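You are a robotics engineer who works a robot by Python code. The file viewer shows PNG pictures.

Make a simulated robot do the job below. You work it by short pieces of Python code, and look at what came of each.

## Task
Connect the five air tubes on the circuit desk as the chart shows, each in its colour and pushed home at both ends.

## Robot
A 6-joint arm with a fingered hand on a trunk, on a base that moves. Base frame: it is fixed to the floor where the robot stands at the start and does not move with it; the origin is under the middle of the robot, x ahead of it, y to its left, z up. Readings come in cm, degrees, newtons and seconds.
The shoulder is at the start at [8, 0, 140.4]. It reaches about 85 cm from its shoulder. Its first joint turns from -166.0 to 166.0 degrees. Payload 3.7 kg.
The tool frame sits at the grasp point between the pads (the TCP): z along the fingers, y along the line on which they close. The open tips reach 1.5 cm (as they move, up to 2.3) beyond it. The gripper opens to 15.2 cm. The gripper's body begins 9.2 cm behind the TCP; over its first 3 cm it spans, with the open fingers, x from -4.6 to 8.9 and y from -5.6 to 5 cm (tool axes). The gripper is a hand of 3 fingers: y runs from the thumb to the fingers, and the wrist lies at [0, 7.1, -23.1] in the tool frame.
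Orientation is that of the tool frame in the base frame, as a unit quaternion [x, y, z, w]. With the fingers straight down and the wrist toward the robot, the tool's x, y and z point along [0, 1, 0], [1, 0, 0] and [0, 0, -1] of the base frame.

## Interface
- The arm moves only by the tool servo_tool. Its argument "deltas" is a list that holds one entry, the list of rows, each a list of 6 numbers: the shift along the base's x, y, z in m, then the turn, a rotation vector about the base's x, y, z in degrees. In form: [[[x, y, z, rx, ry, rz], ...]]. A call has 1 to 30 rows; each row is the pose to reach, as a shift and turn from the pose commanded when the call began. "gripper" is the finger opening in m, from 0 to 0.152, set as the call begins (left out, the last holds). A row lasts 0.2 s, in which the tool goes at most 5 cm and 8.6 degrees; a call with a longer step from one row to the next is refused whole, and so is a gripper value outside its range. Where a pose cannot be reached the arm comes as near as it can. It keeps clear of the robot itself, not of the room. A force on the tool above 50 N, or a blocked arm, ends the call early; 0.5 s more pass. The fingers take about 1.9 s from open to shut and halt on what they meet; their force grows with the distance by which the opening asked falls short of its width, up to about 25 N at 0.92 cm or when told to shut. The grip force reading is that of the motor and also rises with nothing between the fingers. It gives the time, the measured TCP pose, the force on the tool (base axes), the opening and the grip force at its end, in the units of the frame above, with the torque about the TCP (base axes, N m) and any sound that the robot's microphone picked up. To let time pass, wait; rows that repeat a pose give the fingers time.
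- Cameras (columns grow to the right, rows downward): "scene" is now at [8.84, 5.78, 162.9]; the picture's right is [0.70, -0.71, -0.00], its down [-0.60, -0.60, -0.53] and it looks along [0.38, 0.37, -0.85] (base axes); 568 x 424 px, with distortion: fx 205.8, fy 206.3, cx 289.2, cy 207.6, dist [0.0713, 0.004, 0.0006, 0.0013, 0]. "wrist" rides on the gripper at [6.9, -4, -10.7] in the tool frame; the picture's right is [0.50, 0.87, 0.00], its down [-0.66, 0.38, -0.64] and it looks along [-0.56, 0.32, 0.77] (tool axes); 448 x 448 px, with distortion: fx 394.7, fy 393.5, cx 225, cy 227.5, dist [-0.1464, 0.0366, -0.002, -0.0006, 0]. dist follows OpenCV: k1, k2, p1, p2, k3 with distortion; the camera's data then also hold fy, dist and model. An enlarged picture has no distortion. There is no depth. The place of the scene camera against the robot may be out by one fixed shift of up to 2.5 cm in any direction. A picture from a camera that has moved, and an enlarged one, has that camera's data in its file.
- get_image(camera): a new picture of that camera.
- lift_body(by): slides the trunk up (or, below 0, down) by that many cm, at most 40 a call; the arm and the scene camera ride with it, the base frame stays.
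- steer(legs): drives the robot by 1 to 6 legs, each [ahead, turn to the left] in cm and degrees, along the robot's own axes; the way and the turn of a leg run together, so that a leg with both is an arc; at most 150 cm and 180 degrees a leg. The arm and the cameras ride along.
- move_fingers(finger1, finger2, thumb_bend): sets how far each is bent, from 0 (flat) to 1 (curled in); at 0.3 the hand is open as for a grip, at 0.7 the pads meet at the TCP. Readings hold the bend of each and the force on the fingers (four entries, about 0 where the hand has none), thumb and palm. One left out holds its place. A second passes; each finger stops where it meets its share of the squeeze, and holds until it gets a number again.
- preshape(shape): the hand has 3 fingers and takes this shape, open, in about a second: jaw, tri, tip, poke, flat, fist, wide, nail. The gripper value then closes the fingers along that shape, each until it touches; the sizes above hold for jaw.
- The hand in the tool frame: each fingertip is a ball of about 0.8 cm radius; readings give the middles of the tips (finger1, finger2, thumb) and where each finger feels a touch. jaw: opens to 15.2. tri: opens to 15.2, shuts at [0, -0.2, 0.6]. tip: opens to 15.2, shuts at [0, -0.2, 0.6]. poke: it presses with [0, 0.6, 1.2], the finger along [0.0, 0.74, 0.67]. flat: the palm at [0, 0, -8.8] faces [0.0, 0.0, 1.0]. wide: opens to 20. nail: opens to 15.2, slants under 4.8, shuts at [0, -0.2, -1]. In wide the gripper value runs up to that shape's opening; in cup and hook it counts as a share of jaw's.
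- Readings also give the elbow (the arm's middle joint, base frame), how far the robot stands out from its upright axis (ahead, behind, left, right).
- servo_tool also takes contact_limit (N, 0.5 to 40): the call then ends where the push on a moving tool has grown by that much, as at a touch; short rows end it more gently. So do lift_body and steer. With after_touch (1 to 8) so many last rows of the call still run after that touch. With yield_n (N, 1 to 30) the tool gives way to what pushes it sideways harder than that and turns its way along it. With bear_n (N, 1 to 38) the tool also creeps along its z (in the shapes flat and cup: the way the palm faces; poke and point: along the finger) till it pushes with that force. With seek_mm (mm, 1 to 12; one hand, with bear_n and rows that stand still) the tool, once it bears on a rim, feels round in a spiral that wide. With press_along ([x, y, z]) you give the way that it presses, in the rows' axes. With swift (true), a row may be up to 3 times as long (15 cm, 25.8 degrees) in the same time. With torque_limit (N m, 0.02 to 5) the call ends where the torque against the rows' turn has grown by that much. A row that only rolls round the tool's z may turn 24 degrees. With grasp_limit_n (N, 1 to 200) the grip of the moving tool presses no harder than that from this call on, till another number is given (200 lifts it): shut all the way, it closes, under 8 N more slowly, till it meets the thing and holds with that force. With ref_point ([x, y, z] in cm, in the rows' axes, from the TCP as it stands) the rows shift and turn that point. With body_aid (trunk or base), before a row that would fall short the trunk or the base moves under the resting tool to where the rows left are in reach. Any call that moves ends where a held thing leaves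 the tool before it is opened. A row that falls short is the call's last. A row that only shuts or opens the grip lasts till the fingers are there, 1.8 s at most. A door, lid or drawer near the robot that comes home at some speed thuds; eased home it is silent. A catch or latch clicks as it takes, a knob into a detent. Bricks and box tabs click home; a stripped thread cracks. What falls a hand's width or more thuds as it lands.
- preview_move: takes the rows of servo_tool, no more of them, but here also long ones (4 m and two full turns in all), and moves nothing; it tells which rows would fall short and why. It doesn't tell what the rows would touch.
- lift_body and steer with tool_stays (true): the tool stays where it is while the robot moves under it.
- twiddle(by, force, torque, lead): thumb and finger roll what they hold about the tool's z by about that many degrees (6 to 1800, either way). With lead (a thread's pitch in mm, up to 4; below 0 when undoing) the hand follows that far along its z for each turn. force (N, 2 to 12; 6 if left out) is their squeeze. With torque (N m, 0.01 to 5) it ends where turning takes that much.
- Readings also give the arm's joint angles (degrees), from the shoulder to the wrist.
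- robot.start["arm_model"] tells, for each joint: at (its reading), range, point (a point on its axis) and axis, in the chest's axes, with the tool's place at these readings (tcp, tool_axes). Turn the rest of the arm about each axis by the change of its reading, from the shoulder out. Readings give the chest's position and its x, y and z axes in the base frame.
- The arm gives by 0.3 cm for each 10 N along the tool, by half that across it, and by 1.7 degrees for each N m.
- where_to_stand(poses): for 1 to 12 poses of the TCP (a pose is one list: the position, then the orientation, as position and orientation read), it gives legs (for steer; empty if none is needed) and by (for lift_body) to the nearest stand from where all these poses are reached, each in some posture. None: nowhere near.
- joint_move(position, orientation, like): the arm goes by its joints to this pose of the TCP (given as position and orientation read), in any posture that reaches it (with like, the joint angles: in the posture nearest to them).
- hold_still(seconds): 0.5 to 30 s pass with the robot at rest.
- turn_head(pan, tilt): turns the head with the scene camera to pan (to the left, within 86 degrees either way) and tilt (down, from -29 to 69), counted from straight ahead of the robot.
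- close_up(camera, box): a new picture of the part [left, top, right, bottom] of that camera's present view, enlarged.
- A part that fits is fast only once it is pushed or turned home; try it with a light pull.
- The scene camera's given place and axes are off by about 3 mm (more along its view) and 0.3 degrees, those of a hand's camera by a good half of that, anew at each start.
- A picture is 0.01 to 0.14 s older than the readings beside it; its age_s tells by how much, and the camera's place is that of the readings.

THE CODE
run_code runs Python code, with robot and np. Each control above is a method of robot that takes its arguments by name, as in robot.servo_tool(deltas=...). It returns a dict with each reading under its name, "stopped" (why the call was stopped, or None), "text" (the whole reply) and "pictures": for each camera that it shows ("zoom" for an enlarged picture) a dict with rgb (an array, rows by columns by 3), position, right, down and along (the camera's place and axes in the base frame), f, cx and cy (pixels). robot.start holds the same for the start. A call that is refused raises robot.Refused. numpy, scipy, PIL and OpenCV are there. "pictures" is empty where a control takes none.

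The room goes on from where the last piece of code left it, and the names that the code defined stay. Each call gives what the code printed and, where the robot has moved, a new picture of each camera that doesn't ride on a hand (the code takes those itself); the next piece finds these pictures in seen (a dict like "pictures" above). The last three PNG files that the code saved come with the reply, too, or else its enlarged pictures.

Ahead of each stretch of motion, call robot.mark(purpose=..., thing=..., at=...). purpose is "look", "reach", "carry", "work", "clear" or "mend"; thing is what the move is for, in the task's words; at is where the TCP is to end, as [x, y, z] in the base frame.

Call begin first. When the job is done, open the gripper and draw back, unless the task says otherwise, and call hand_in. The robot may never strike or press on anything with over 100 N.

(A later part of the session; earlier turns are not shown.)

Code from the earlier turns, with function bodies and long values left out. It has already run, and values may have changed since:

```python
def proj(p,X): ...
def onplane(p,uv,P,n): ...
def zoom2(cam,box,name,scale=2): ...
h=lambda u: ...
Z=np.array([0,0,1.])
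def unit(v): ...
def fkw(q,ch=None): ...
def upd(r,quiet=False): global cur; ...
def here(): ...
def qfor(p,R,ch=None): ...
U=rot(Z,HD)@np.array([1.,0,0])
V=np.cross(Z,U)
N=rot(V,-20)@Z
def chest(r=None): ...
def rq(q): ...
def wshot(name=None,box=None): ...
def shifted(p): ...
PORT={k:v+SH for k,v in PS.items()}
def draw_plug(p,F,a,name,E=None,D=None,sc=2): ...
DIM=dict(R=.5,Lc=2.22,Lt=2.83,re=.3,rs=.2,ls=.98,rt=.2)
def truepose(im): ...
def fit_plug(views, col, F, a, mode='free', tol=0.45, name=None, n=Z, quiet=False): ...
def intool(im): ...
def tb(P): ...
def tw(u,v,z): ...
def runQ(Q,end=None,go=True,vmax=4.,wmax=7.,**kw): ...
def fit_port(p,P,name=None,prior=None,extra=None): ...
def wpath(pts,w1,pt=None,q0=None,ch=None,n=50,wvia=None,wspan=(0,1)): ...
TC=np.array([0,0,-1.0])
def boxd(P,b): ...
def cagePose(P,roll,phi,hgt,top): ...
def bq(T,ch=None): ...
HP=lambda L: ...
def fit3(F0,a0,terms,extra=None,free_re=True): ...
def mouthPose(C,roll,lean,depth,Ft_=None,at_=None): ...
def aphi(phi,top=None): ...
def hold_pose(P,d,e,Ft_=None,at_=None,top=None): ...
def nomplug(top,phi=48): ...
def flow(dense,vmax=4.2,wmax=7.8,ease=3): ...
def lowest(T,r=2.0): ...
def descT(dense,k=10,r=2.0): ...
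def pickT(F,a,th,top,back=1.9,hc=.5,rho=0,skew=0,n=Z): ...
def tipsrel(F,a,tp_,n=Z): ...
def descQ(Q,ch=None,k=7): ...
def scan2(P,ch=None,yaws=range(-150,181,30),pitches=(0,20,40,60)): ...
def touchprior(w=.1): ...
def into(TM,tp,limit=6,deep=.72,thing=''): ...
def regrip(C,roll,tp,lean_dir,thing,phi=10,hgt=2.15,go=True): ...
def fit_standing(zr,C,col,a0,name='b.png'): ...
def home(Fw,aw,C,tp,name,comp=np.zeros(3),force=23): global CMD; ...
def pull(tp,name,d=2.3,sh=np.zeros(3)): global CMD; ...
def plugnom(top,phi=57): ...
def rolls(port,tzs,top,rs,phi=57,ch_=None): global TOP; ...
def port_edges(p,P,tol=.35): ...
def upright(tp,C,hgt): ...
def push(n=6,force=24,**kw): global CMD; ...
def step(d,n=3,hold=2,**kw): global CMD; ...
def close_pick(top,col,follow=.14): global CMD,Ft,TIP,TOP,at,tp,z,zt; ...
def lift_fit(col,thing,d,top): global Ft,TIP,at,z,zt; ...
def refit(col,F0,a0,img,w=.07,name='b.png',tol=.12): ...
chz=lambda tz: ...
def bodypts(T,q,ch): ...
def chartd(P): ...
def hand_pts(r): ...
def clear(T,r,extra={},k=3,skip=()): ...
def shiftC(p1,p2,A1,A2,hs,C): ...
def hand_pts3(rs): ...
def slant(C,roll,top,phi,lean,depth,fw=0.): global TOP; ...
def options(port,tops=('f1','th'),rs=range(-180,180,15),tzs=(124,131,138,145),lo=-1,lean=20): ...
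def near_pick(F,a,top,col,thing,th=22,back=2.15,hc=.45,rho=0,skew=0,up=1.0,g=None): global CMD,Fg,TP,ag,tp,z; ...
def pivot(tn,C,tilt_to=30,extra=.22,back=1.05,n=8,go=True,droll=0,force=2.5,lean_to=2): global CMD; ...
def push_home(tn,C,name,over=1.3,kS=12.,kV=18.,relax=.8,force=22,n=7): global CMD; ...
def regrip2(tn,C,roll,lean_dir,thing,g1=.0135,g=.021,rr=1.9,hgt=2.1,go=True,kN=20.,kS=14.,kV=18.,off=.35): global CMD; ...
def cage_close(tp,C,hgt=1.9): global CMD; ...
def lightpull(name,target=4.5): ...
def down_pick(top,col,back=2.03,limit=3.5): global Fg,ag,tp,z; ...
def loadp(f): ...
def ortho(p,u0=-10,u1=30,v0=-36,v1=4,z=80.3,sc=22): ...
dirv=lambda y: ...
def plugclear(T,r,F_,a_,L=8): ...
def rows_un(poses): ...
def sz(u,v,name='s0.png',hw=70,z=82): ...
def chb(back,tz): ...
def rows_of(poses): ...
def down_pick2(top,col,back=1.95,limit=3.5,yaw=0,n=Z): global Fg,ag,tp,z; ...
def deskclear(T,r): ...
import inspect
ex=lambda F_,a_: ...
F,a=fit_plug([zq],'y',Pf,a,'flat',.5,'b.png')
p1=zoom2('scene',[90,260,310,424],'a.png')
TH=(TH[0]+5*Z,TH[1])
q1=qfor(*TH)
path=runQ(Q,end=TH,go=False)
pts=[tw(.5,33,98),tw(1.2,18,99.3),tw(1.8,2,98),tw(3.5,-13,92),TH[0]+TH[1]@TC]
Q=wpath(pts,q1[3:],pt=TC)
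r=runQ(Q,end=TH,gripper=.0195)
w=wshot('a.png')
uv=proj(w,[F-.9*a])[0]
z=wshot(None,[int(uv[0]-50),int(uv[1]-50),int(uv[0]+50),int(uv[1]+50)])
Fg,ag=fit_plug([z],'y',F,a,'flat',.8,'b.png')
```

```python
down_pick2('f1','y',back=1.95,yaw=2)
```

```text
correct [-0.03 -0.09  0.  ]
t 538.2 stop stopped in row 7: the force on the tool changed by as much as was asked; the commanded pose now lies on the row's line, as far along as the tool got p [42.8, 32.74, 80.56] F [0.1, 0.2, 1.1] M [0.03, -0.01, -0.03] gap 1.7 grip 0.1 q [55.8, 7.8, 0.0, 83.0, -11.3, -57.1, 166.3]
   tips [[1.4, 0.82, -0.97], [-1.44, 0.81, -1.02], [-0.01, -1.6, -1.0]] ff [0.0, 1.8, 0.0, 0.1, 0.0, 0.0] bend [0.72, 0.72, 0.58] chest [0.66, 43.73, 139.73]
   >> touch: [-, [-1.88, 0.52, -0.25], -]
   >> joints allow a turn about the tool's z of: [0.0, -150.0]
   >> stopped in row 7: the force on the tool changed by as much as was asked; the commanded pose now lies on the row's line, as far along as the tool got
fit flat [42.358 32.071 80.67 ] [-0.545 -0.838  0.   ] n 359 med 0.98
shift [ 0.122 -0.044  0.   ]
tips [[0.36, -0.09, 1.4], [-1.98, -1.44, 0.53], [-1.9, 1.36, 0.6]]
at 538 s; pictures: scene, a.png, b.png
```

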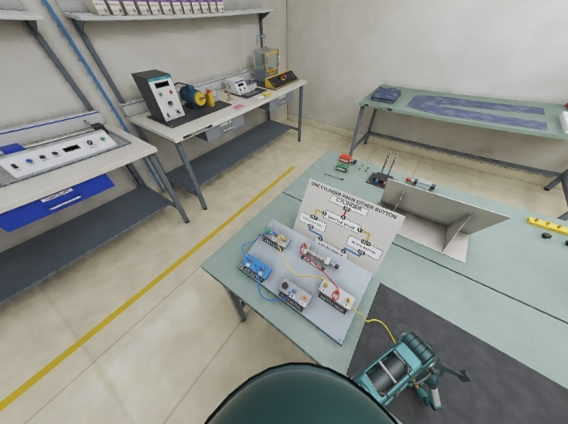

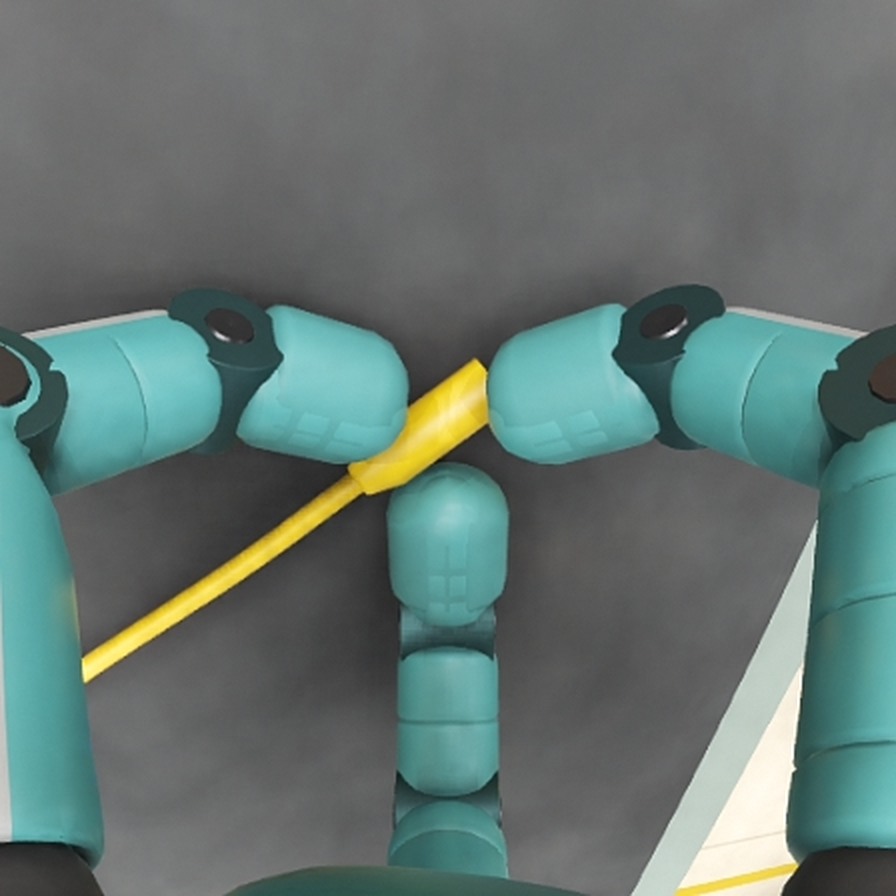

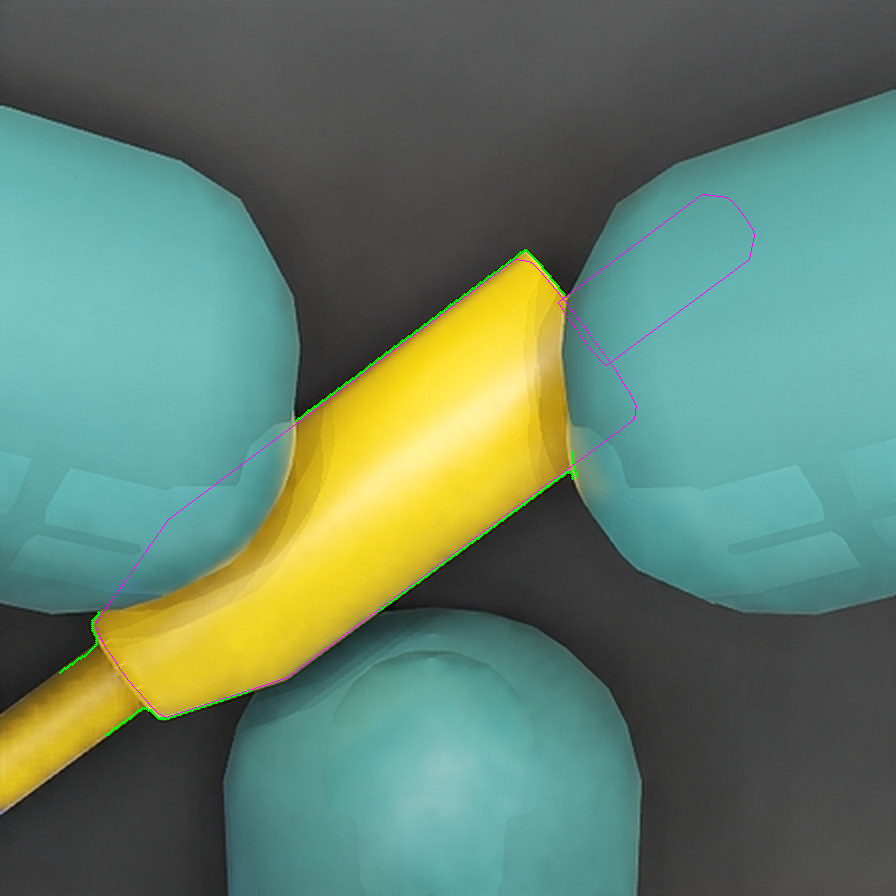

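```python
r=close_pick('f1','y')
Ft,at=np.array([.44,.135,0]),unit([.765,.435,.475]);TIP=Ft+DIM['ls']*at
draw_plug(intool(z),Ft,at,'b.png')
zz=sz(8,10,'c.png',hw=45,z=88)
```

```text
t 540.0 stop None p [42.78, 32.75, 80.52] F [-1.2, -1.2, 4.8] M [0.05, 0.0, 0.07] gap 1.1 grip 4.8 q [55.7, 7.8, 0.0, 82.7, -11.5, -57.0, 166.4]
   tips [[1.29, 0.7, -0.96], [-1.11, 0.61, -0.99], [-0.06, -1.27, -1.03]] ff [5.9, 8.1, 0.1, 0.0, 4.3, 0.1] bend [0.72, 0.73, 0.6] chest [0.75, 43.79, 139.75]
   >> mean force: [-2.19, -1.21, 4.77]
   >> touch: [[0.68, 0.51, -0.42], [-1.19, 0.12, -0.3], [-0.49, -0.84, -0.42]]
   >> joints allow a turn about the tool's z of: [0.0, -140.0]
at 540 s; pictures: scene, a.png, b.png, c.png
```

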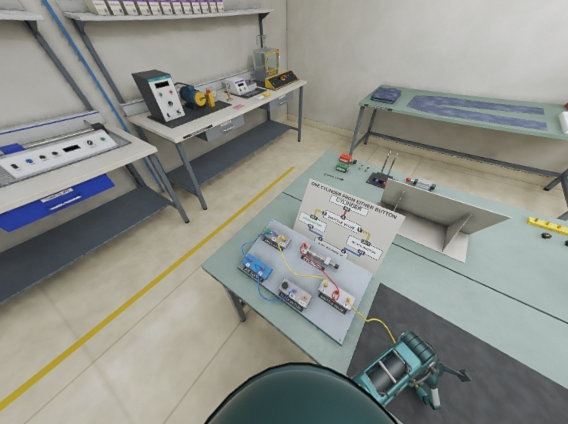

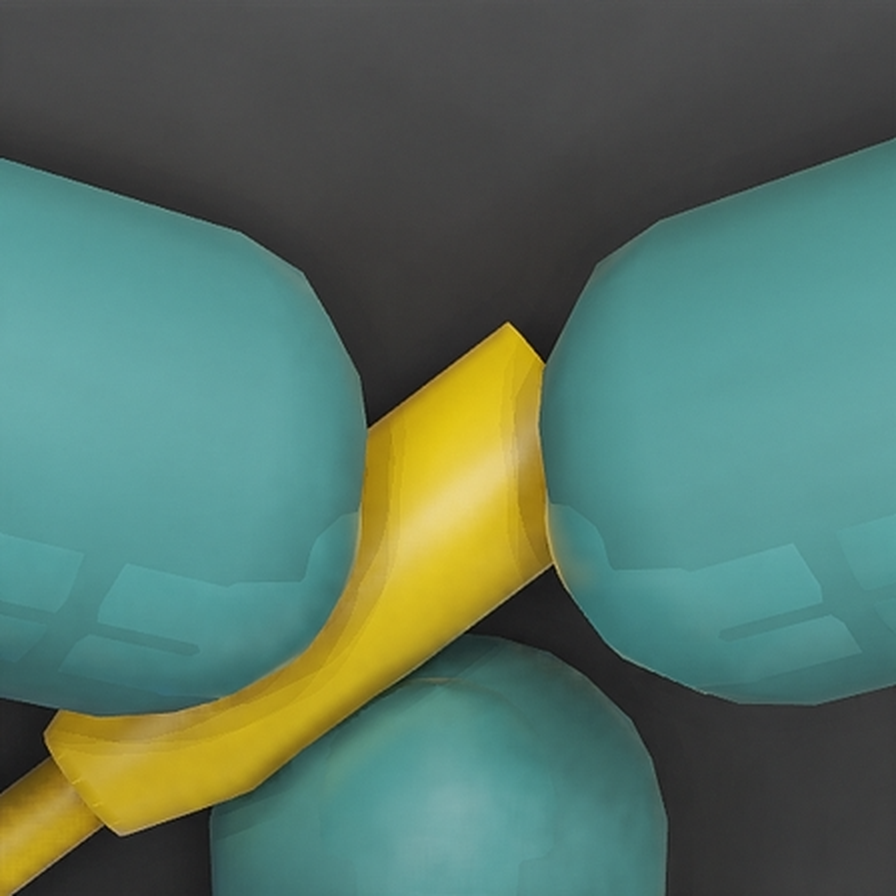

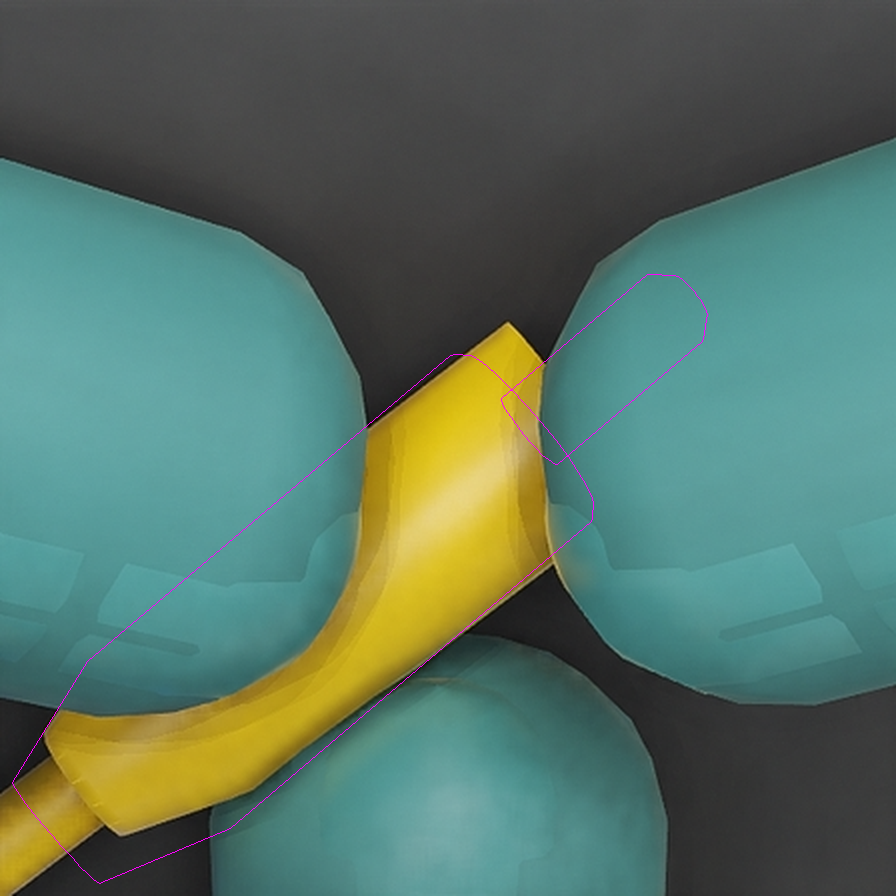

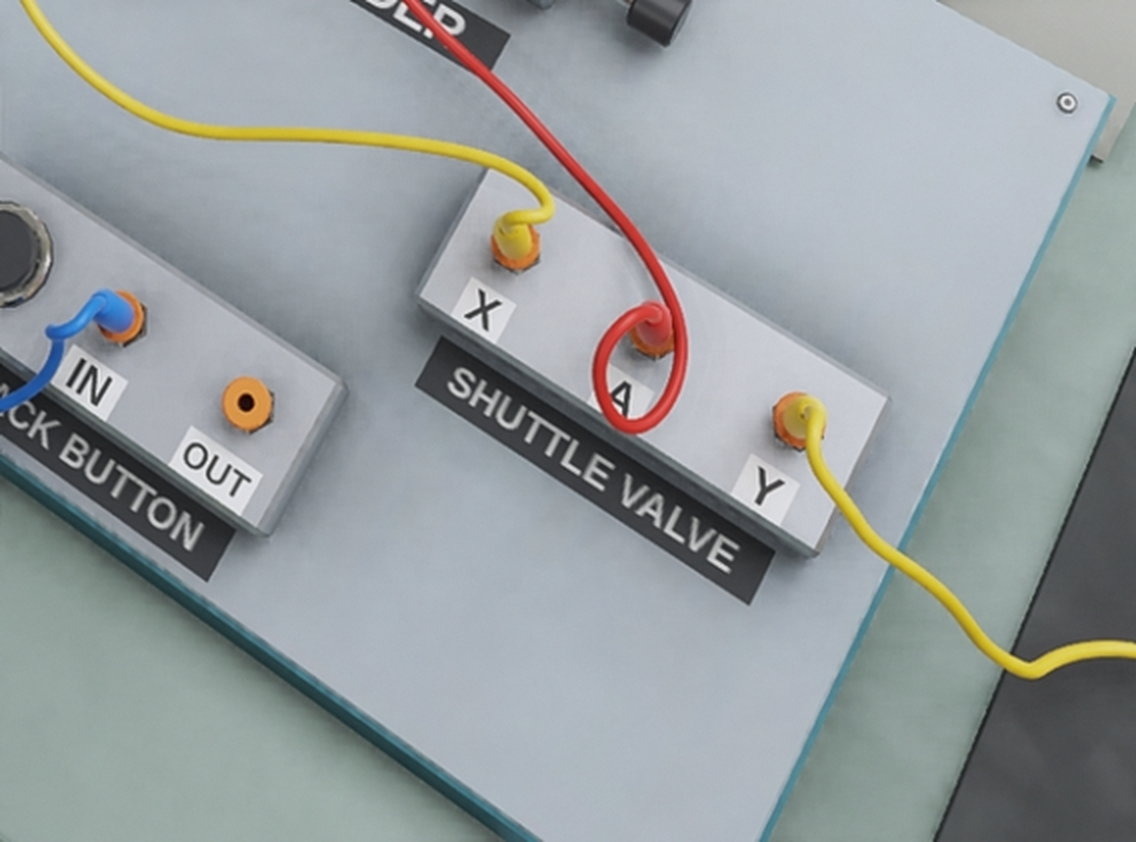

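```python
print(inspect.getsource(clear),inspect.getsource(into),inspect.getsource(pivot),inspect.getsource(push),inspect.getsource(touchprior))
Cb=PORT['bOUT']+.18*N
for ro in (-55,-62,-70,-78,-86,-95):
    T1=mouthPose(Cb,ro,20.5,0.2);T2=mouthPose(Cb,ro,3,.45);T3=cagePose(Cb,ro,0,1.9,'f1');T4=cagePose(Cb,ro,0,1.2,'f1')
    print(ro,clear(T1,1.2,k=2,skip=('bOUT',)),clear(T2,1.2,k=2,skip=('bOUT',)),'| cage',clear(T3,1.9,k=2,skip=('bOUT',)),clear(T4,1.1,k=2,skip=('bOUT',)),bq(T1),bq(T2),bq(T3))
```

```text
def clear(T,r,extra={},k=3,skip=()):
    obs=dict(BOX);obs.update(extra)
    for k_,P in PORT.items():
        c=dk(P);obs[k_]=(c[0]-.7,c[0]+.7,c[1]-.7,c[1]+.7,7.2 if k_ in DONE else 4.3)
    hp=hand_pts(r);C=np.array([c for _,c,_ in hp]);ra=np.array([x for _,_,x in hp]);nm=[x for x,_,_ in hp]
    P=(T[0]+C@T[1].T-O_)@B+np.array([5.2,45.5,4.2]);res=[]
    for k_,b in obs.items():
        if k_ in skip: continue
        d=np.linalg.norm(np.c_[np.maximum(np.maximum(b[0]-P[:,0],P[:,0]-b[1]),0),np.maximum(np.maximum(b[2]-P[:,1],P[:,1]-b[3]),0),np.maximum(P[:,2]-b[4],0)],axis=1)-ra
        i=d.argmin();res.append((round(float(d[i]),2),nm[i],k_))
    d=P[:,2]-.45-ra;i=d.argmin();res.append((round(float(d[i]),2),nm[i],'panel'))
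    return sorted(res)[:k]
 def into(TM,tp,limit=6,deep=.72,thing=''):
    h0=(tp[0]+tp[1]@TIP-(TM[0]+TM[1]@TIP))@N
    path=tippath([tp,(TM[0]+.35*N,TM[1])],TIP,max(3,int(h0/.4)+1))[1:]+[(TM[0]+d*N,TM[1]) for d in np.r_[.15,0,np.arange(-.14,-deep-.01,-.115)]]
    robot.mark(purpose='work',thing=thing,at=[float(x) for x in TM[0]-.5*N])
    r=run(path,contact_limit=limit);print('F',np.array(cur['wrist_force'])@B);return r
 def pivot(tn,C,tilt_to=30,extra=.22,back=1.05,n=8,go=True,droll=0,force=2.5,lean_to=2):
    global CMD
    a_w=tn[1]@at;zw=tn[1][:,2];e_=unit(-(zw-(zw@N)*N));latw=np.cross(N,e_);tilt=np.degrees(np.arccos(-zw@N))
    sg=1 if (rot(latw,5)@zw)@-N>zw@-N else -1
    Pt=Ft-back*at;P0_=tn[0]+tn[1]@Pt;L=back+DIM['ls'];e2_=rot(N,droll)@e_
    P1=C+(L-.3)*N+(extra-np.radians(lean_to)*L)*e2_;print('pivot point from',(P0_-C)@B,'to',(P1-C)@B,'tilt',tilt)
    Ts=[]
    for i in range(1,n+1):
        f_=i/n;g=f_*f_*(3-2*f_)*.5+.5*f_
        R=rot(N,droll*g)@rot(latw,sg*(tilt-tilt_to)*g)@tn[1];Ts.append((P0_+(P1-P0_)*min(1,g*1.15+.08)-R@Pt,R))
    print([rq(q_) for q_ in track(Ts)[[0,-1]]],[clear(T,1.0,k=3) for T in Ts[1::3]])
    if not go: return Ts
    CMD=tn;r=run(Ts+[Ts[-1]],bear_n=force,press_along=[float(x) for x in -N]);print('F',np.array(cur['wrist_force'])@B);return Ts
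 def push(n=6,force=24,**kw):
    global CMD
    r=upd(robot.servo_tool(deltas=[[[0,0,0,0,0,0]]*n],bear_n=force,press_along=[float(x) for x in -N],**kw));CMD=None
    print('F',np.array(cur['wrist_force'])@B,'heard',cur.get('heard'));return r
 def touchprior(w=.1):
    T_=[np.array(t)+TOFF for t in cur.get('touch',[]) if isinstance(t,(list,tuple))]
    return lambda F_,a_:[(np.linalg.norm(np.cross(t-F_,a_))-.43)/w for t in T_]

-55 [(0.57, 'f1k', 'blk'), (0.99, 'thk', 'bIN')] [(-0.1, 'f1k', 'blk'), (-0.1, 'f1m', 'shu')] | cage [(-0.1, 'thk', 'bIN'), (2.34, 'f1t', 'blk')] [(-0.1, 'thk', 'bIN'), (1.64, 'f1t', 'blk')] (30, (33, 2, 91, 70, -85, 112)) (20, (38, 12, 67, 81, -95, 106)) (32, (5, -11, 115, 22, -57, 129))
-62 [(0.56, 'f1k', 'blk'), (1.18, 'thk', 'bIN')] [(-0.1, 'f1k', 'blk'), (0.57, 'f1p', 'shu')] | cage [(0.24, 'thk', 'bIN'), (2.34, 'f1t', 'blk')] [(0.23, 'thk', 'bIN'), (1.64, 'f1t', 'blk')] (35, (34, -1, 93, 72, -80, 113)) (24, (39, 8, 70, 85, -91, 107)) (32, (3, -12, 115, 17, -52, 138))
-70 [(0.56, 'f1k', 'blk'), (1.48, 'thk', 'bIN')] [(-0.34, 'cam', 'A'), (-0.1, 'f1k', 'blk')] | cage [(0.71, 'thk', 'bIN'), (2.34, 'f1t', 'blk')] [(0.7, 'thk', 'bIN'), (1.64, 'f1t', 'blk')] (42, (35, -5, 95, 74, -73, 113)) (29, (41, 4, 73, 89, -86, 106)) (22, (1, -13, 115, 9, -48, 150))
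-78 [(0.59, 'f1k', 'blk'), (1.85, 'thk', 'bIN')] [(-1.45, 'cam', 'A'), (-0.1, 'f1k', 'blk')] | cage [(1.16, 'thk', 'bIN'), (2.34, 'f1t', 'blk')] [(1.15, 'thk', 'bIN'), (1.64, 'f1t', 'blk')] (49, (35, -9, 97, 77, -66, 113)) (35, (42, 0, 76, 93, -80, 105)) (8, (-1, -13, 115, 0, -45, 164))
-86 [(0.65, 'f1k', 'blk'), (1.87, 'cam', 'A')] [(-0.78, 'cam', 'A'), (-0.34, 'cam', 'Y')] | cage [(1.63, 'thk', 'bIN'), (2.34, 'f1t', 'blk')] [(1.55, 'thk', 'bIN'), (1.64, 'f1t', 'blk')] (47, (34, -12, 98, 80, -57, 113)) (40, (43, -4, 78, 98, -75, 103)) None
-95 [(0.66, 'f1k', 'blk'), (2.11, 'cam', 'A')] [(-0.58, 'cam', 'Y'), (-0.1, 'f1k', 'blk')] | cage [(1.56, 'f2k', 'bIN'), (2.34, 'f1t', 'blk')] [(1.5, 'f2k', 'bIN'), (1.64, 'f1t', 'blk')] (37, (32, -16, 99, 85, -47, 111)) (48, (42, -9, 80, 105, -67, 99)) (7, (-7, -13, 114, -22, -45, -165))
at 540 s; pictures: none, as the robot has not moved
```

```python
# red curl from two scene views
def ray(p,uv):
    d=p['along']+p['right']*(uv[0]-p['cx'])/p['f']+p['down']*(uv[1]-p['cy'])/p['f'];return p['position'],unit(d)
def tri2(pa,ua,pb,ub):
    (o1,d1),(o2,d2)=ray(shifted(pa),h(ua)),ray(shifted(pb),h(ub));t=np.linalg.lstsq(np.c_[d1,-d2],o2-o1,rcond=None)[0];return (o1+t[0]*d1+o2+t[1]*d2)/2,np.linalg.norm(o1+t[0]*d1-o2-t[1]*d2)
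print(tb(p1['position']),tb(zz['position']))
for zc_ in (90,94,96,98):
    print(zc_,[np.round(tb(onplane(shifted(zz),h(u_),np.array([0,0,zc_]),Z)),1) for u_ in ((632,428),(598,370),(682,350),(650,260),(560,150))])
for ro in (-50,-55,-62,-70):
    T1=mouthPose(Cb,ro,20.5,0.2)
    print(ro,'cam',np.round(tb(T1[0]+T1[1]@np.array([6.9,-4,-10.7])),1),'body',np.round(tb(T1[0]+T1[1]@np.array([0,0,-10.])),1),'wrist',np.round(tb(T1[0]+T1[1]@np.array([0,7.1,-23.1])),1),clear(T1,1.2,k=4,skip=('bOUT',)))
```

```text
[-25.693  -1.253 164.21 ] [-24.768   5.233 164.25 ]
90 [array([ 7.7,  8.2, 90. ]), array([ 8.6,  9.7, 90. ]), array([10.5,  8. , 90. ]), array([12.4,  9.9, 90. ]), array([13.9, 13.6, 90. ])]
94 [array([ 5.9,  8. , 94. ]), array([ 6.8,  9.5, 94. ]), array([ 8.6,  7.8, 94. ]), array([10.4,  9.6, 94. ]), array([11.8, 13.2, 94. ])]
96 [array([ 5. ,  7.9, 96. ]), array([ 5.9,  9.3, 96. ]), array([ 7.6,  7.8, 96. ]), array([ 9.3,  9.5, 96. ]), array([10.8, 12.9, 96. ])]
98 [array([ 4.2,  7.8, 98. ]), array([ 5. ,  9.2, 98. ]), array([ 6.7,  7.7, 98. ]), array([ 8.3,  9.4, 98. ]), array([ 9.7, 12.7, 98. ])]
-50 cam [11.8 15.4 96.7] body [ 4.1 13.5 96.2] wrist [  4.    1.  104.2] [(0.55, 'f1k', 'blk'), (0.85, 'thk', 'bIN'), (0.87, 'f1m', 'shu'), (1.13, 'f1p', 'X')]
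-55 cam [11.6 14.4 96.6] body [ 3.7 13.2 96. ] wrist [  2.6   0.5 103.7] [(0.57, 'f1k', 'blk'), (0.99, 'thk', 'bIN'), (1.02, 'f1m', 'shu'), (1.77, 'f1p', 'X')]
-62 cam [11.1 13.1 96.4] body [ 3.1 12.9 95.8] wrist [  0.5   0.  103. ] [(0.56, 'f1k', 'blk'), (1.18, 'thk', 'bIN'), (1.36, 'f1m', 'shu'), (2.37, 'cam', 'X')]
-70 cam [10.3 11.7 96.2] body [ 2.4 12.5 95.6] wrist [ -1.9  -0.2 102.1] [(0.56, 'f1k', 'blk'), (1.48, 'thk', 'bIN'), (2.02, 'f1m', 'shu'), (2.28, 'cam', 'A')]
at 540 s; pictures: none, as the robot has not moved
```

```python
from scipy import ndimage as ndi
pb=zoom2('scene',[275,235,365,320],'a.png')
def redness(p,col):
    x=p['rgb'].astype(float)
    if col=='r': return np.clip((x[...,0]-np.maximum(x[...,1],x[...,2])*1.0-np.abs(x[...,1]-x[...,2])*1.5)/120,0,1)
    return np.clip((np.minimum(x[...,0],x[...,1])-x[...,2]-np.abs(x[...,0]-x[...,1])*1.5)/90,0,1)
Ra=ndi.gaussian_filter(redness(p1,'r'),.7)
pts_=[(650,318),(628,322),(606,347),(598,378),(608,412),(632,428),(660,415),(678,385),(682,345),(672,295),(650,255),(610,205),(560,148),(500,88),(450,42),(415,10)]
for u_ in pts_:
    zs_=np.arange(88,104,.1);X=np.array([onplane(shifted(zz),h(u_),np.array([0,0,z_]),Z) for z_ in zs_]);uv=proj(shifted(p1),X)
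    val=ndi.map_coordinates(Ra,[uv[:,1],uv[:,0]],order=1,cval=0);pk=[i for i in range(1,len(val)-1) if val[i]>.2 and val[i]>=val[i-1] and val[i]>val[i+1]]
    print(u_,[(np.round(tb(X[i]),1).tolist(),round(val[i],2)) for i in pk])
```

```text
(650, 318) [([9.0, 9.0, 93.7], np.float64(0.84)), ([8.3, 8.9, 95.1], np.float64(0.84))]
(628, 322) [([8.4, 9.4, 94.1], np.float64(0.71))]
(606, 347) [([7.2, 9.5, 94.5], np.float64(0.69))]
(598, 378) [([7.6, 9.5, 91.7], np.float64(0.72)), ([7.0, 9.4, 93.2], np.float64(0.69))]
(608, 412) [([7.9, 9.0, 89.5], np.float64(0.76)), ([7.2, 8.9, 91.2], np.float64(0.75))]
(632, 428) [([6.3, 8.1, 93.2], np.float64(0.77)), ([4.7, 7.9, 96.8], np.float64(0.74)), ([4.4, 7.9, 97.5], np.float64(0.75)), ([3.8, 7.8, 98.9], np.float64(0.76)), ([3.2, 7.8, 100.1], np.float64(0.74))]
(660, 415) [([7.4, 7.6, 92.3], np.float64(0.7))]
(678, 385) [([8.6, 7.6, 91.9], np.float64(0.67))]
(682, 345) [([9.3, 8.0, 92.8], np.float64(0.78)), ([6.0, 7.6, 99.7], np.float64(0.94))]
(672, 295) [([10.8, 8.8, 91.9], np.float64(0.7)), ([10.2, 8.8, 93.1], np.float64(0.7)), ([10.0, 8.7, 93.5], np.float64(0.7))]
(650, 255) [([11.7, 9.9, 91.6], np.float64(0.7)), ([10.9, 9.8, 93.2], np.float64(0.68))]
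(610, 205) [([13.4, 11.7, 89.6], np.float64(0.66)), ([12.5, 11.5, 91.4], np.float64(0.68))]
(560, 148) [([13.7, 13.6, 90.5], np.float64(0.58)), ([12.8, 13.4, 92.2], np.float64(0.59)), ([11.9, 13.2, 93.9], np.float64(0.6)), ([11.1, 13.0, 95.4], np.float64(0.62)), ([8.9, 12.5, 99.7], np.float64(0.54))]
(500, 88) [([15.6, 16.3, 88.3], np.float64(0.66)), ([12.0, 15.3, 95.0], np.float64(0.67)), ([11.6, 15.2, 95.7], np.float64(0.67)), ([9.0, 14.5, 100.6], np.float64(0.72))]
(450, 42) [([10.7, 16.6, 98.2], np.float64(0.58))]
(415, 10) []
at 540 s; pictures: a.png
```

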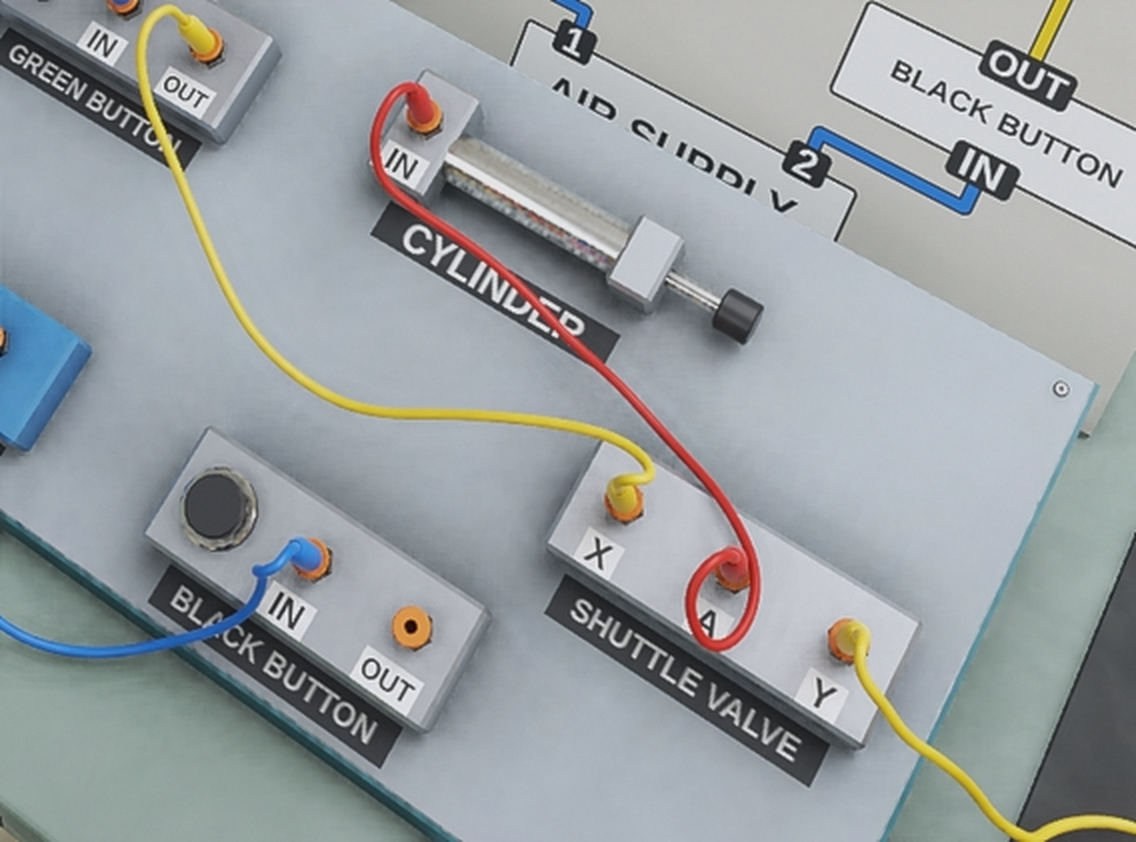

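```python
ROLL=-68
TMh=mouthPose(Cb,ROLL,20.5,0);TMh=(TMh[0]+1.7*N,TMh[1]);q1=qfor(*TMh);print(rq(q1))
P_=here()[0]+here()[1]@Ft;Pe=TMh[0]+TMh[1]@Ft;print(tb(Pe))
pts=[P_+2.2*Z,tw(3,-18,88.5),tw(2,-6,94.5),tw(1.2,7,96.5),Pe+4.3*N-1.5*V,Pe]
Q=wpath(pts,q1[3:],wspan=(.12,.9));descQ(Q,k=11)
for q_ in Q[20::4]:
    T=fkw(q_);print(np.round(tb(T[0]+T[1]@np.array([6.9,-4,-11.5])),1),clear(T,1.2,k=2,skip=('bOUT',)))
path=runQ(Q,end=TMh,go=False,vmax=3.2,wmax=6.5)
```

```text
(35, -5, 100, 73, -76, 117)
[ 2.381 18.368 89.248]
(56, 8, 83, -12, -57, 166) plug [  3.3 -21.5  80.7] yaw -135 g(fwd,lat,up) [ 0.13  0.03 -0.99] wrist [  2. -13. 103.] low z 80.4
(56, 3, 93, -12, -57, 166) plug [  3.4 -21.4  83.6] yaw -134 g(fwd,lat,up) [ 0.16  0.14 -0.98] wrist [  0. -12. 105.] low z 83.2
(54, -4, 109, -7, -58, 164) plug [  3.1 -18.7  87.7] yaw -129 g(fwd,lat,up) [ 0.24  0.24 -0.94] wrist [ -3.  -9. 109.] low z 87.4
(53, -9, 121, 2, -60, 158) plug [  2.7 -14.8  90.9] yaw -121 g(fwd,lat,up) [ 0.33  0.28 -0.9 ] wrist [ -7.  -7. 112.] low z 90.6
(52, -15, 130, 14, -63, 151) plug [ 2.3 -9.4 93.5] yaw -109 g(fwd,lat,up) [ 0.42  0.3  -0.86] wrist [-10.  -5. 114.] low z 93.3
(51, -18, 134, 28, -66, 143) plug [ 1.9 -3.9 95. ] yaw -96 g(fwd,lat,up) [ 0.5   0.32 -0.81] wrist [-12.  -4. 115.] low z 94.9
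(50, -20, 136, 41, -69, 135) plug [ 1.5  1.7 96.1] yaw -81 g(fwd,lat,up) [ 0.57  0.35 -0.74] wrist [-13.  -4. 115.] low z 96.0
(48, -20, 133, 54, -72, 128) plug [ 1.2  7.2 96.5] yaw -64 g(fwd,lat,up) [ 0.64  0.4  -0.66] wrist [-12.  -3. 114.] low z 96.2
(42, -17, 126, 65, -74, 122) plug [ 0.9 12.9 95.4] yaw -47 g(fwd,lat,up) [ 0.7   0.43 -0.57] wrist [-10.  -2. 111.] low z 94.7
(38, -12, 114, 72, -76, 117) plug [ 0.9 17.  93.1] yaw -35 g(fwd,lat,up) [ 0.77  0.42 -0.48] wrist [ -6.  -1. 108.] low z 92.1
(35, -5, 100, 73, -76, 117) plug [ 2.4 18.4 89.2] yaw -36 g(fwd,lat,up) [ 0.84  0.32 -0.45] wrist [ -2.  -0. 104.] low z 88.1
[  3.6 -12.6 106.9] [(10.83, 'tht', 'panel'), (11.16, 'thk', 'Y')]
[  3.5  -8.8 107.8] [(8.51, 'thk', 'Y'), (10.76, 'thk', 'shu')]
[  3.6  -4.9 108.4] [(8.05, 'thd', 'Y'), (9.57, 'thk', 'A')]
[  3.9  -1.  108.6] [(8.64, 'thk', 'Y'), (8.93, 'thk', 'A')]
[  4.4   2.9 108. ] [(8.18, 'f1k', 'Y'), (8.45, 'f1k', 'A')]
[  5.5   7.2 106.1] [(7.04, 'f1k', 'A'), (7.3, 'f1k', 'X')]
[  6.9  10.  103.5] [(5.28, 'f1m', 'A'), (5.58, 'f1m', 'X')]
[ 9.2 11.4 99.8] [(2.94, 'tht', 'bIN'), (3.51, 'f1k', 'blk')]
21 rows; qmin [ 35. -20.  85. -11. -76. 117.] qmax [ 56.   7. 136.  73. -57. 166.] end [ 35.  -5. 100.  73. -76. 117.] maxstep 9.7
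every row is in reach
fingertips at the last pose, as now bent (base frame): [[34.3, 70.0, 89.5], [32.1, 70.6, 90.2], [33.9, 71.8, 90.9]]
at 540 s; pictures: scene
```

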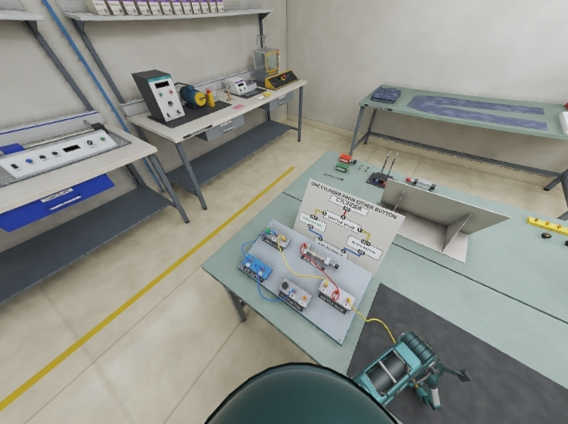

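```python
pts=[P_+2.2*Z,tw(3.6,-18,88.5),tw(3.8,-6,94.3),tw(3.3,7,96.3),Pe+4.3*N-1.8*V+.9*U,Pe]
Q=wpath(pts,q1[3:],wspan=(.12,.9));print(Q.min(0),Q.max(0))
robot.mark(purpose='carry',thing='yellow tube to black button OUT',at=[float(x) for x in TMh[0]])
r=runQ(Q,end=TMh,vmax=3.2,wmax=6.5,gripper=0.0,grasp_limit_n=13)
w=wshot('a.png');tp=truepose(w);uv=proj(w,[Cb])[0];print(uv)
z1=wshot('b.png',[160,225,205,270]);z2=wshot('c.png',[205,175,250,220])
```

```text
[ 34.511 -15.981  82.7   -11.5   -76.082 117.034] [ 55.728   7.8   132.461  72.551 -57.    166.4  ]
21 rows; qmin [ 35. -16.  85. -11. -76. 117.] qmax [ 56.   7. 132.  73. -57. 166.] end [ 35.  -5. 100.  73. -76. 117.] maxstep 9.2
t 544.7 stop None p [33.32, 71.29, 89.43] F [-0.5, 1.7, 0.8] M [-0.02, -0.02, -0.01] gap 0.94 grip 9.4 q [34.4, -5.4, 0.0, 100.3, 72.2, -76.0, 117.0]
   tips [[1.01, 0.6, -1.04], [-1.11, 0.61, -0.99], [0.07, -1.18, -1.03]] ff [7.1, 7.7, 0.1, 0.1, 9.0, 0.1] bend [0.73, 0.73, 0.6] chest [0.79, 43.71, 139.68]
   >> touch: [[0.56, 0.41, -0.48], [-0.86, -0.13, -0.47], [-0.42, -0.82, -0.64]]
   >> joints allow a turn about the tool's z of: [40.0, -60.0]
[279.105 146.226]
at 545 s; pictures: scene, a.png, b.png, c.png
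```

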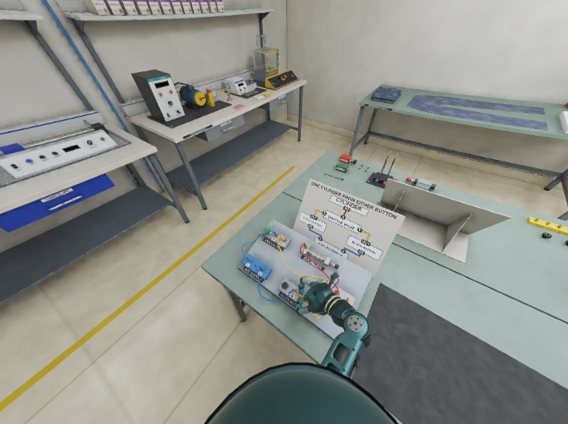

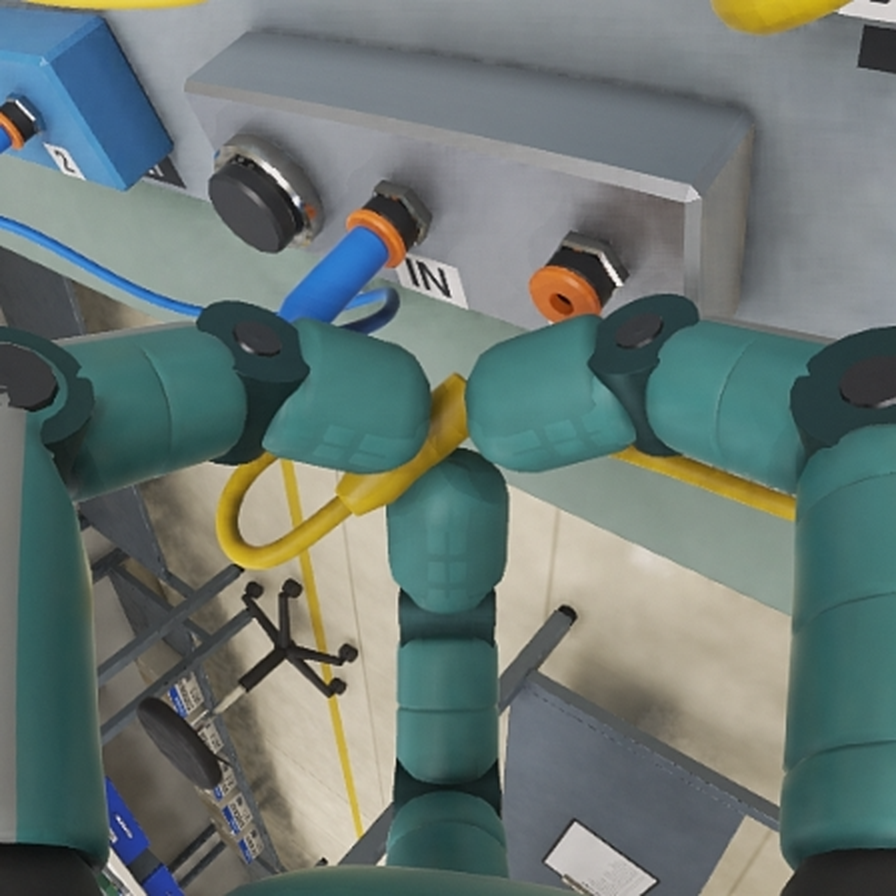

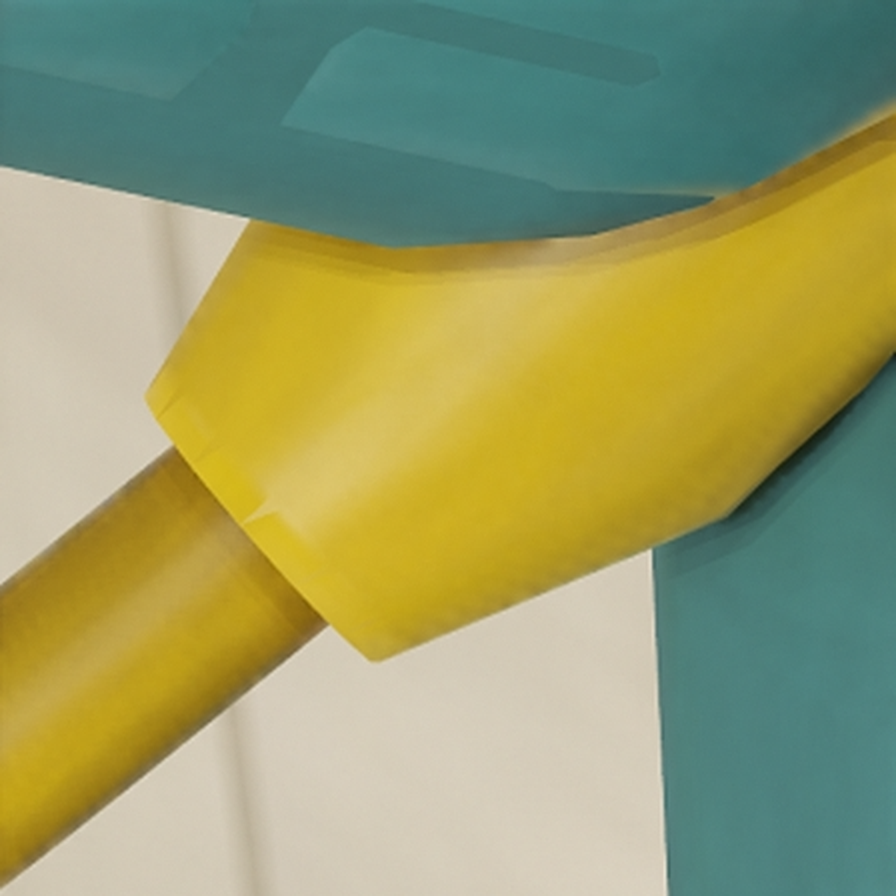

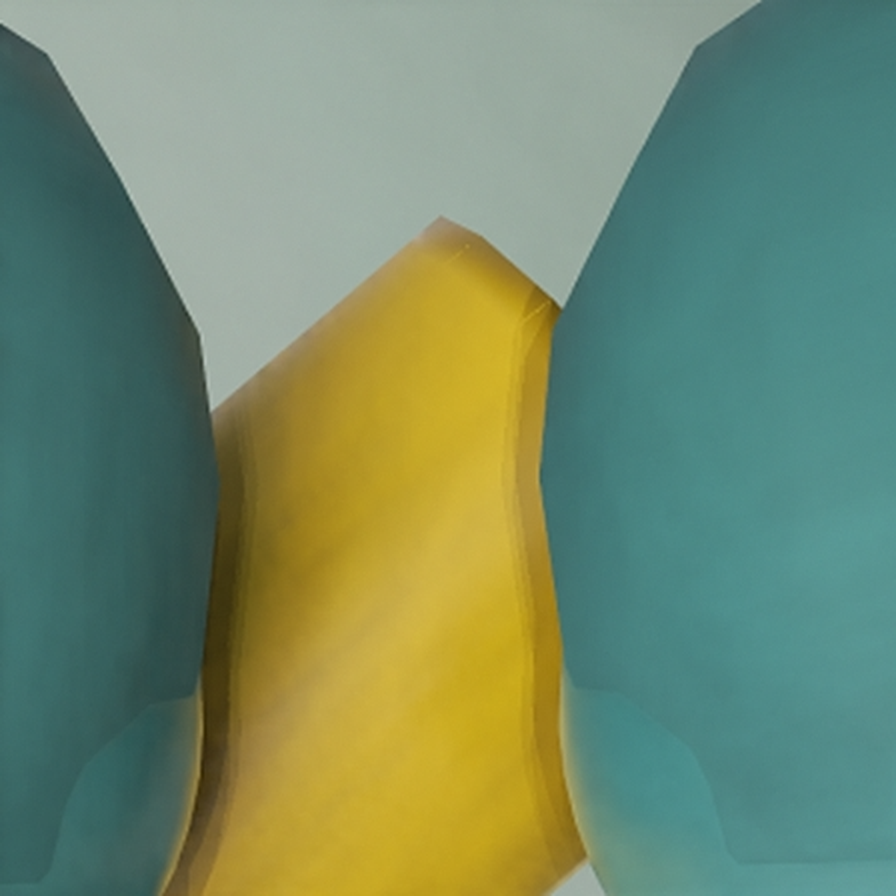

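```python
zp=wshot(None,[250,105,320,175]);C=fit_port(zp,Cb,'a.png',prior=.4)
t1_,t2_=intool(z1),intool(z2)
S1=HP([(245,226),(198,312),(150,392),(380,660),(480,619),(600,569),(720,519),(800,445),(880,370)])
R1=HP([(160,419),(195,462),(243,523),(300,592),(350,642)])
S2=HP([(218,408),(300,338),(380,269),(440,217),(483,238),(520,270),(555,303),(580,866),(555,888)])
Ft,at=fit3(Ft,at,[(t1_,S1,.8,'s'),(t1_,R1,.8,'c'),(t2_,S2,.8,'s')],touchprior(.12));TIP=Ft+DIM['ls']*at
print(Ft,at,TIP,np.degrees(np.arccos(at[2])))
draw_plug(t2_,Ft,at,'b.png',S2)
zz=sz(2,12,'c.png',hw=45,z=88)
```

```text
port [34.578 70.959 86.956] moved [-0.109 -0.153  0.107] n 436 rms 0.71 sd 0.022
[ 3.1 -0.2 -0.6  0.1  0.2  1.1  2.1 -3.  -5.9  0.1 -2.4 -1.8  0.6  1.4 -0.3 -0.4 -0.3  8.4  0.5 -0.7 -0.4 -0.1  0.1  0.8 -0.9  0.6  0.3 -0.2] sd [0.002 0.027 0.015 0.01  0.006]
[ 0.519  0.13  -0.06 ] [0.794 0.416 0.444] [1.28  0.529 0.366] 63.66323016382593
at 545 s; pictures: a.png, b.png, c.png
```

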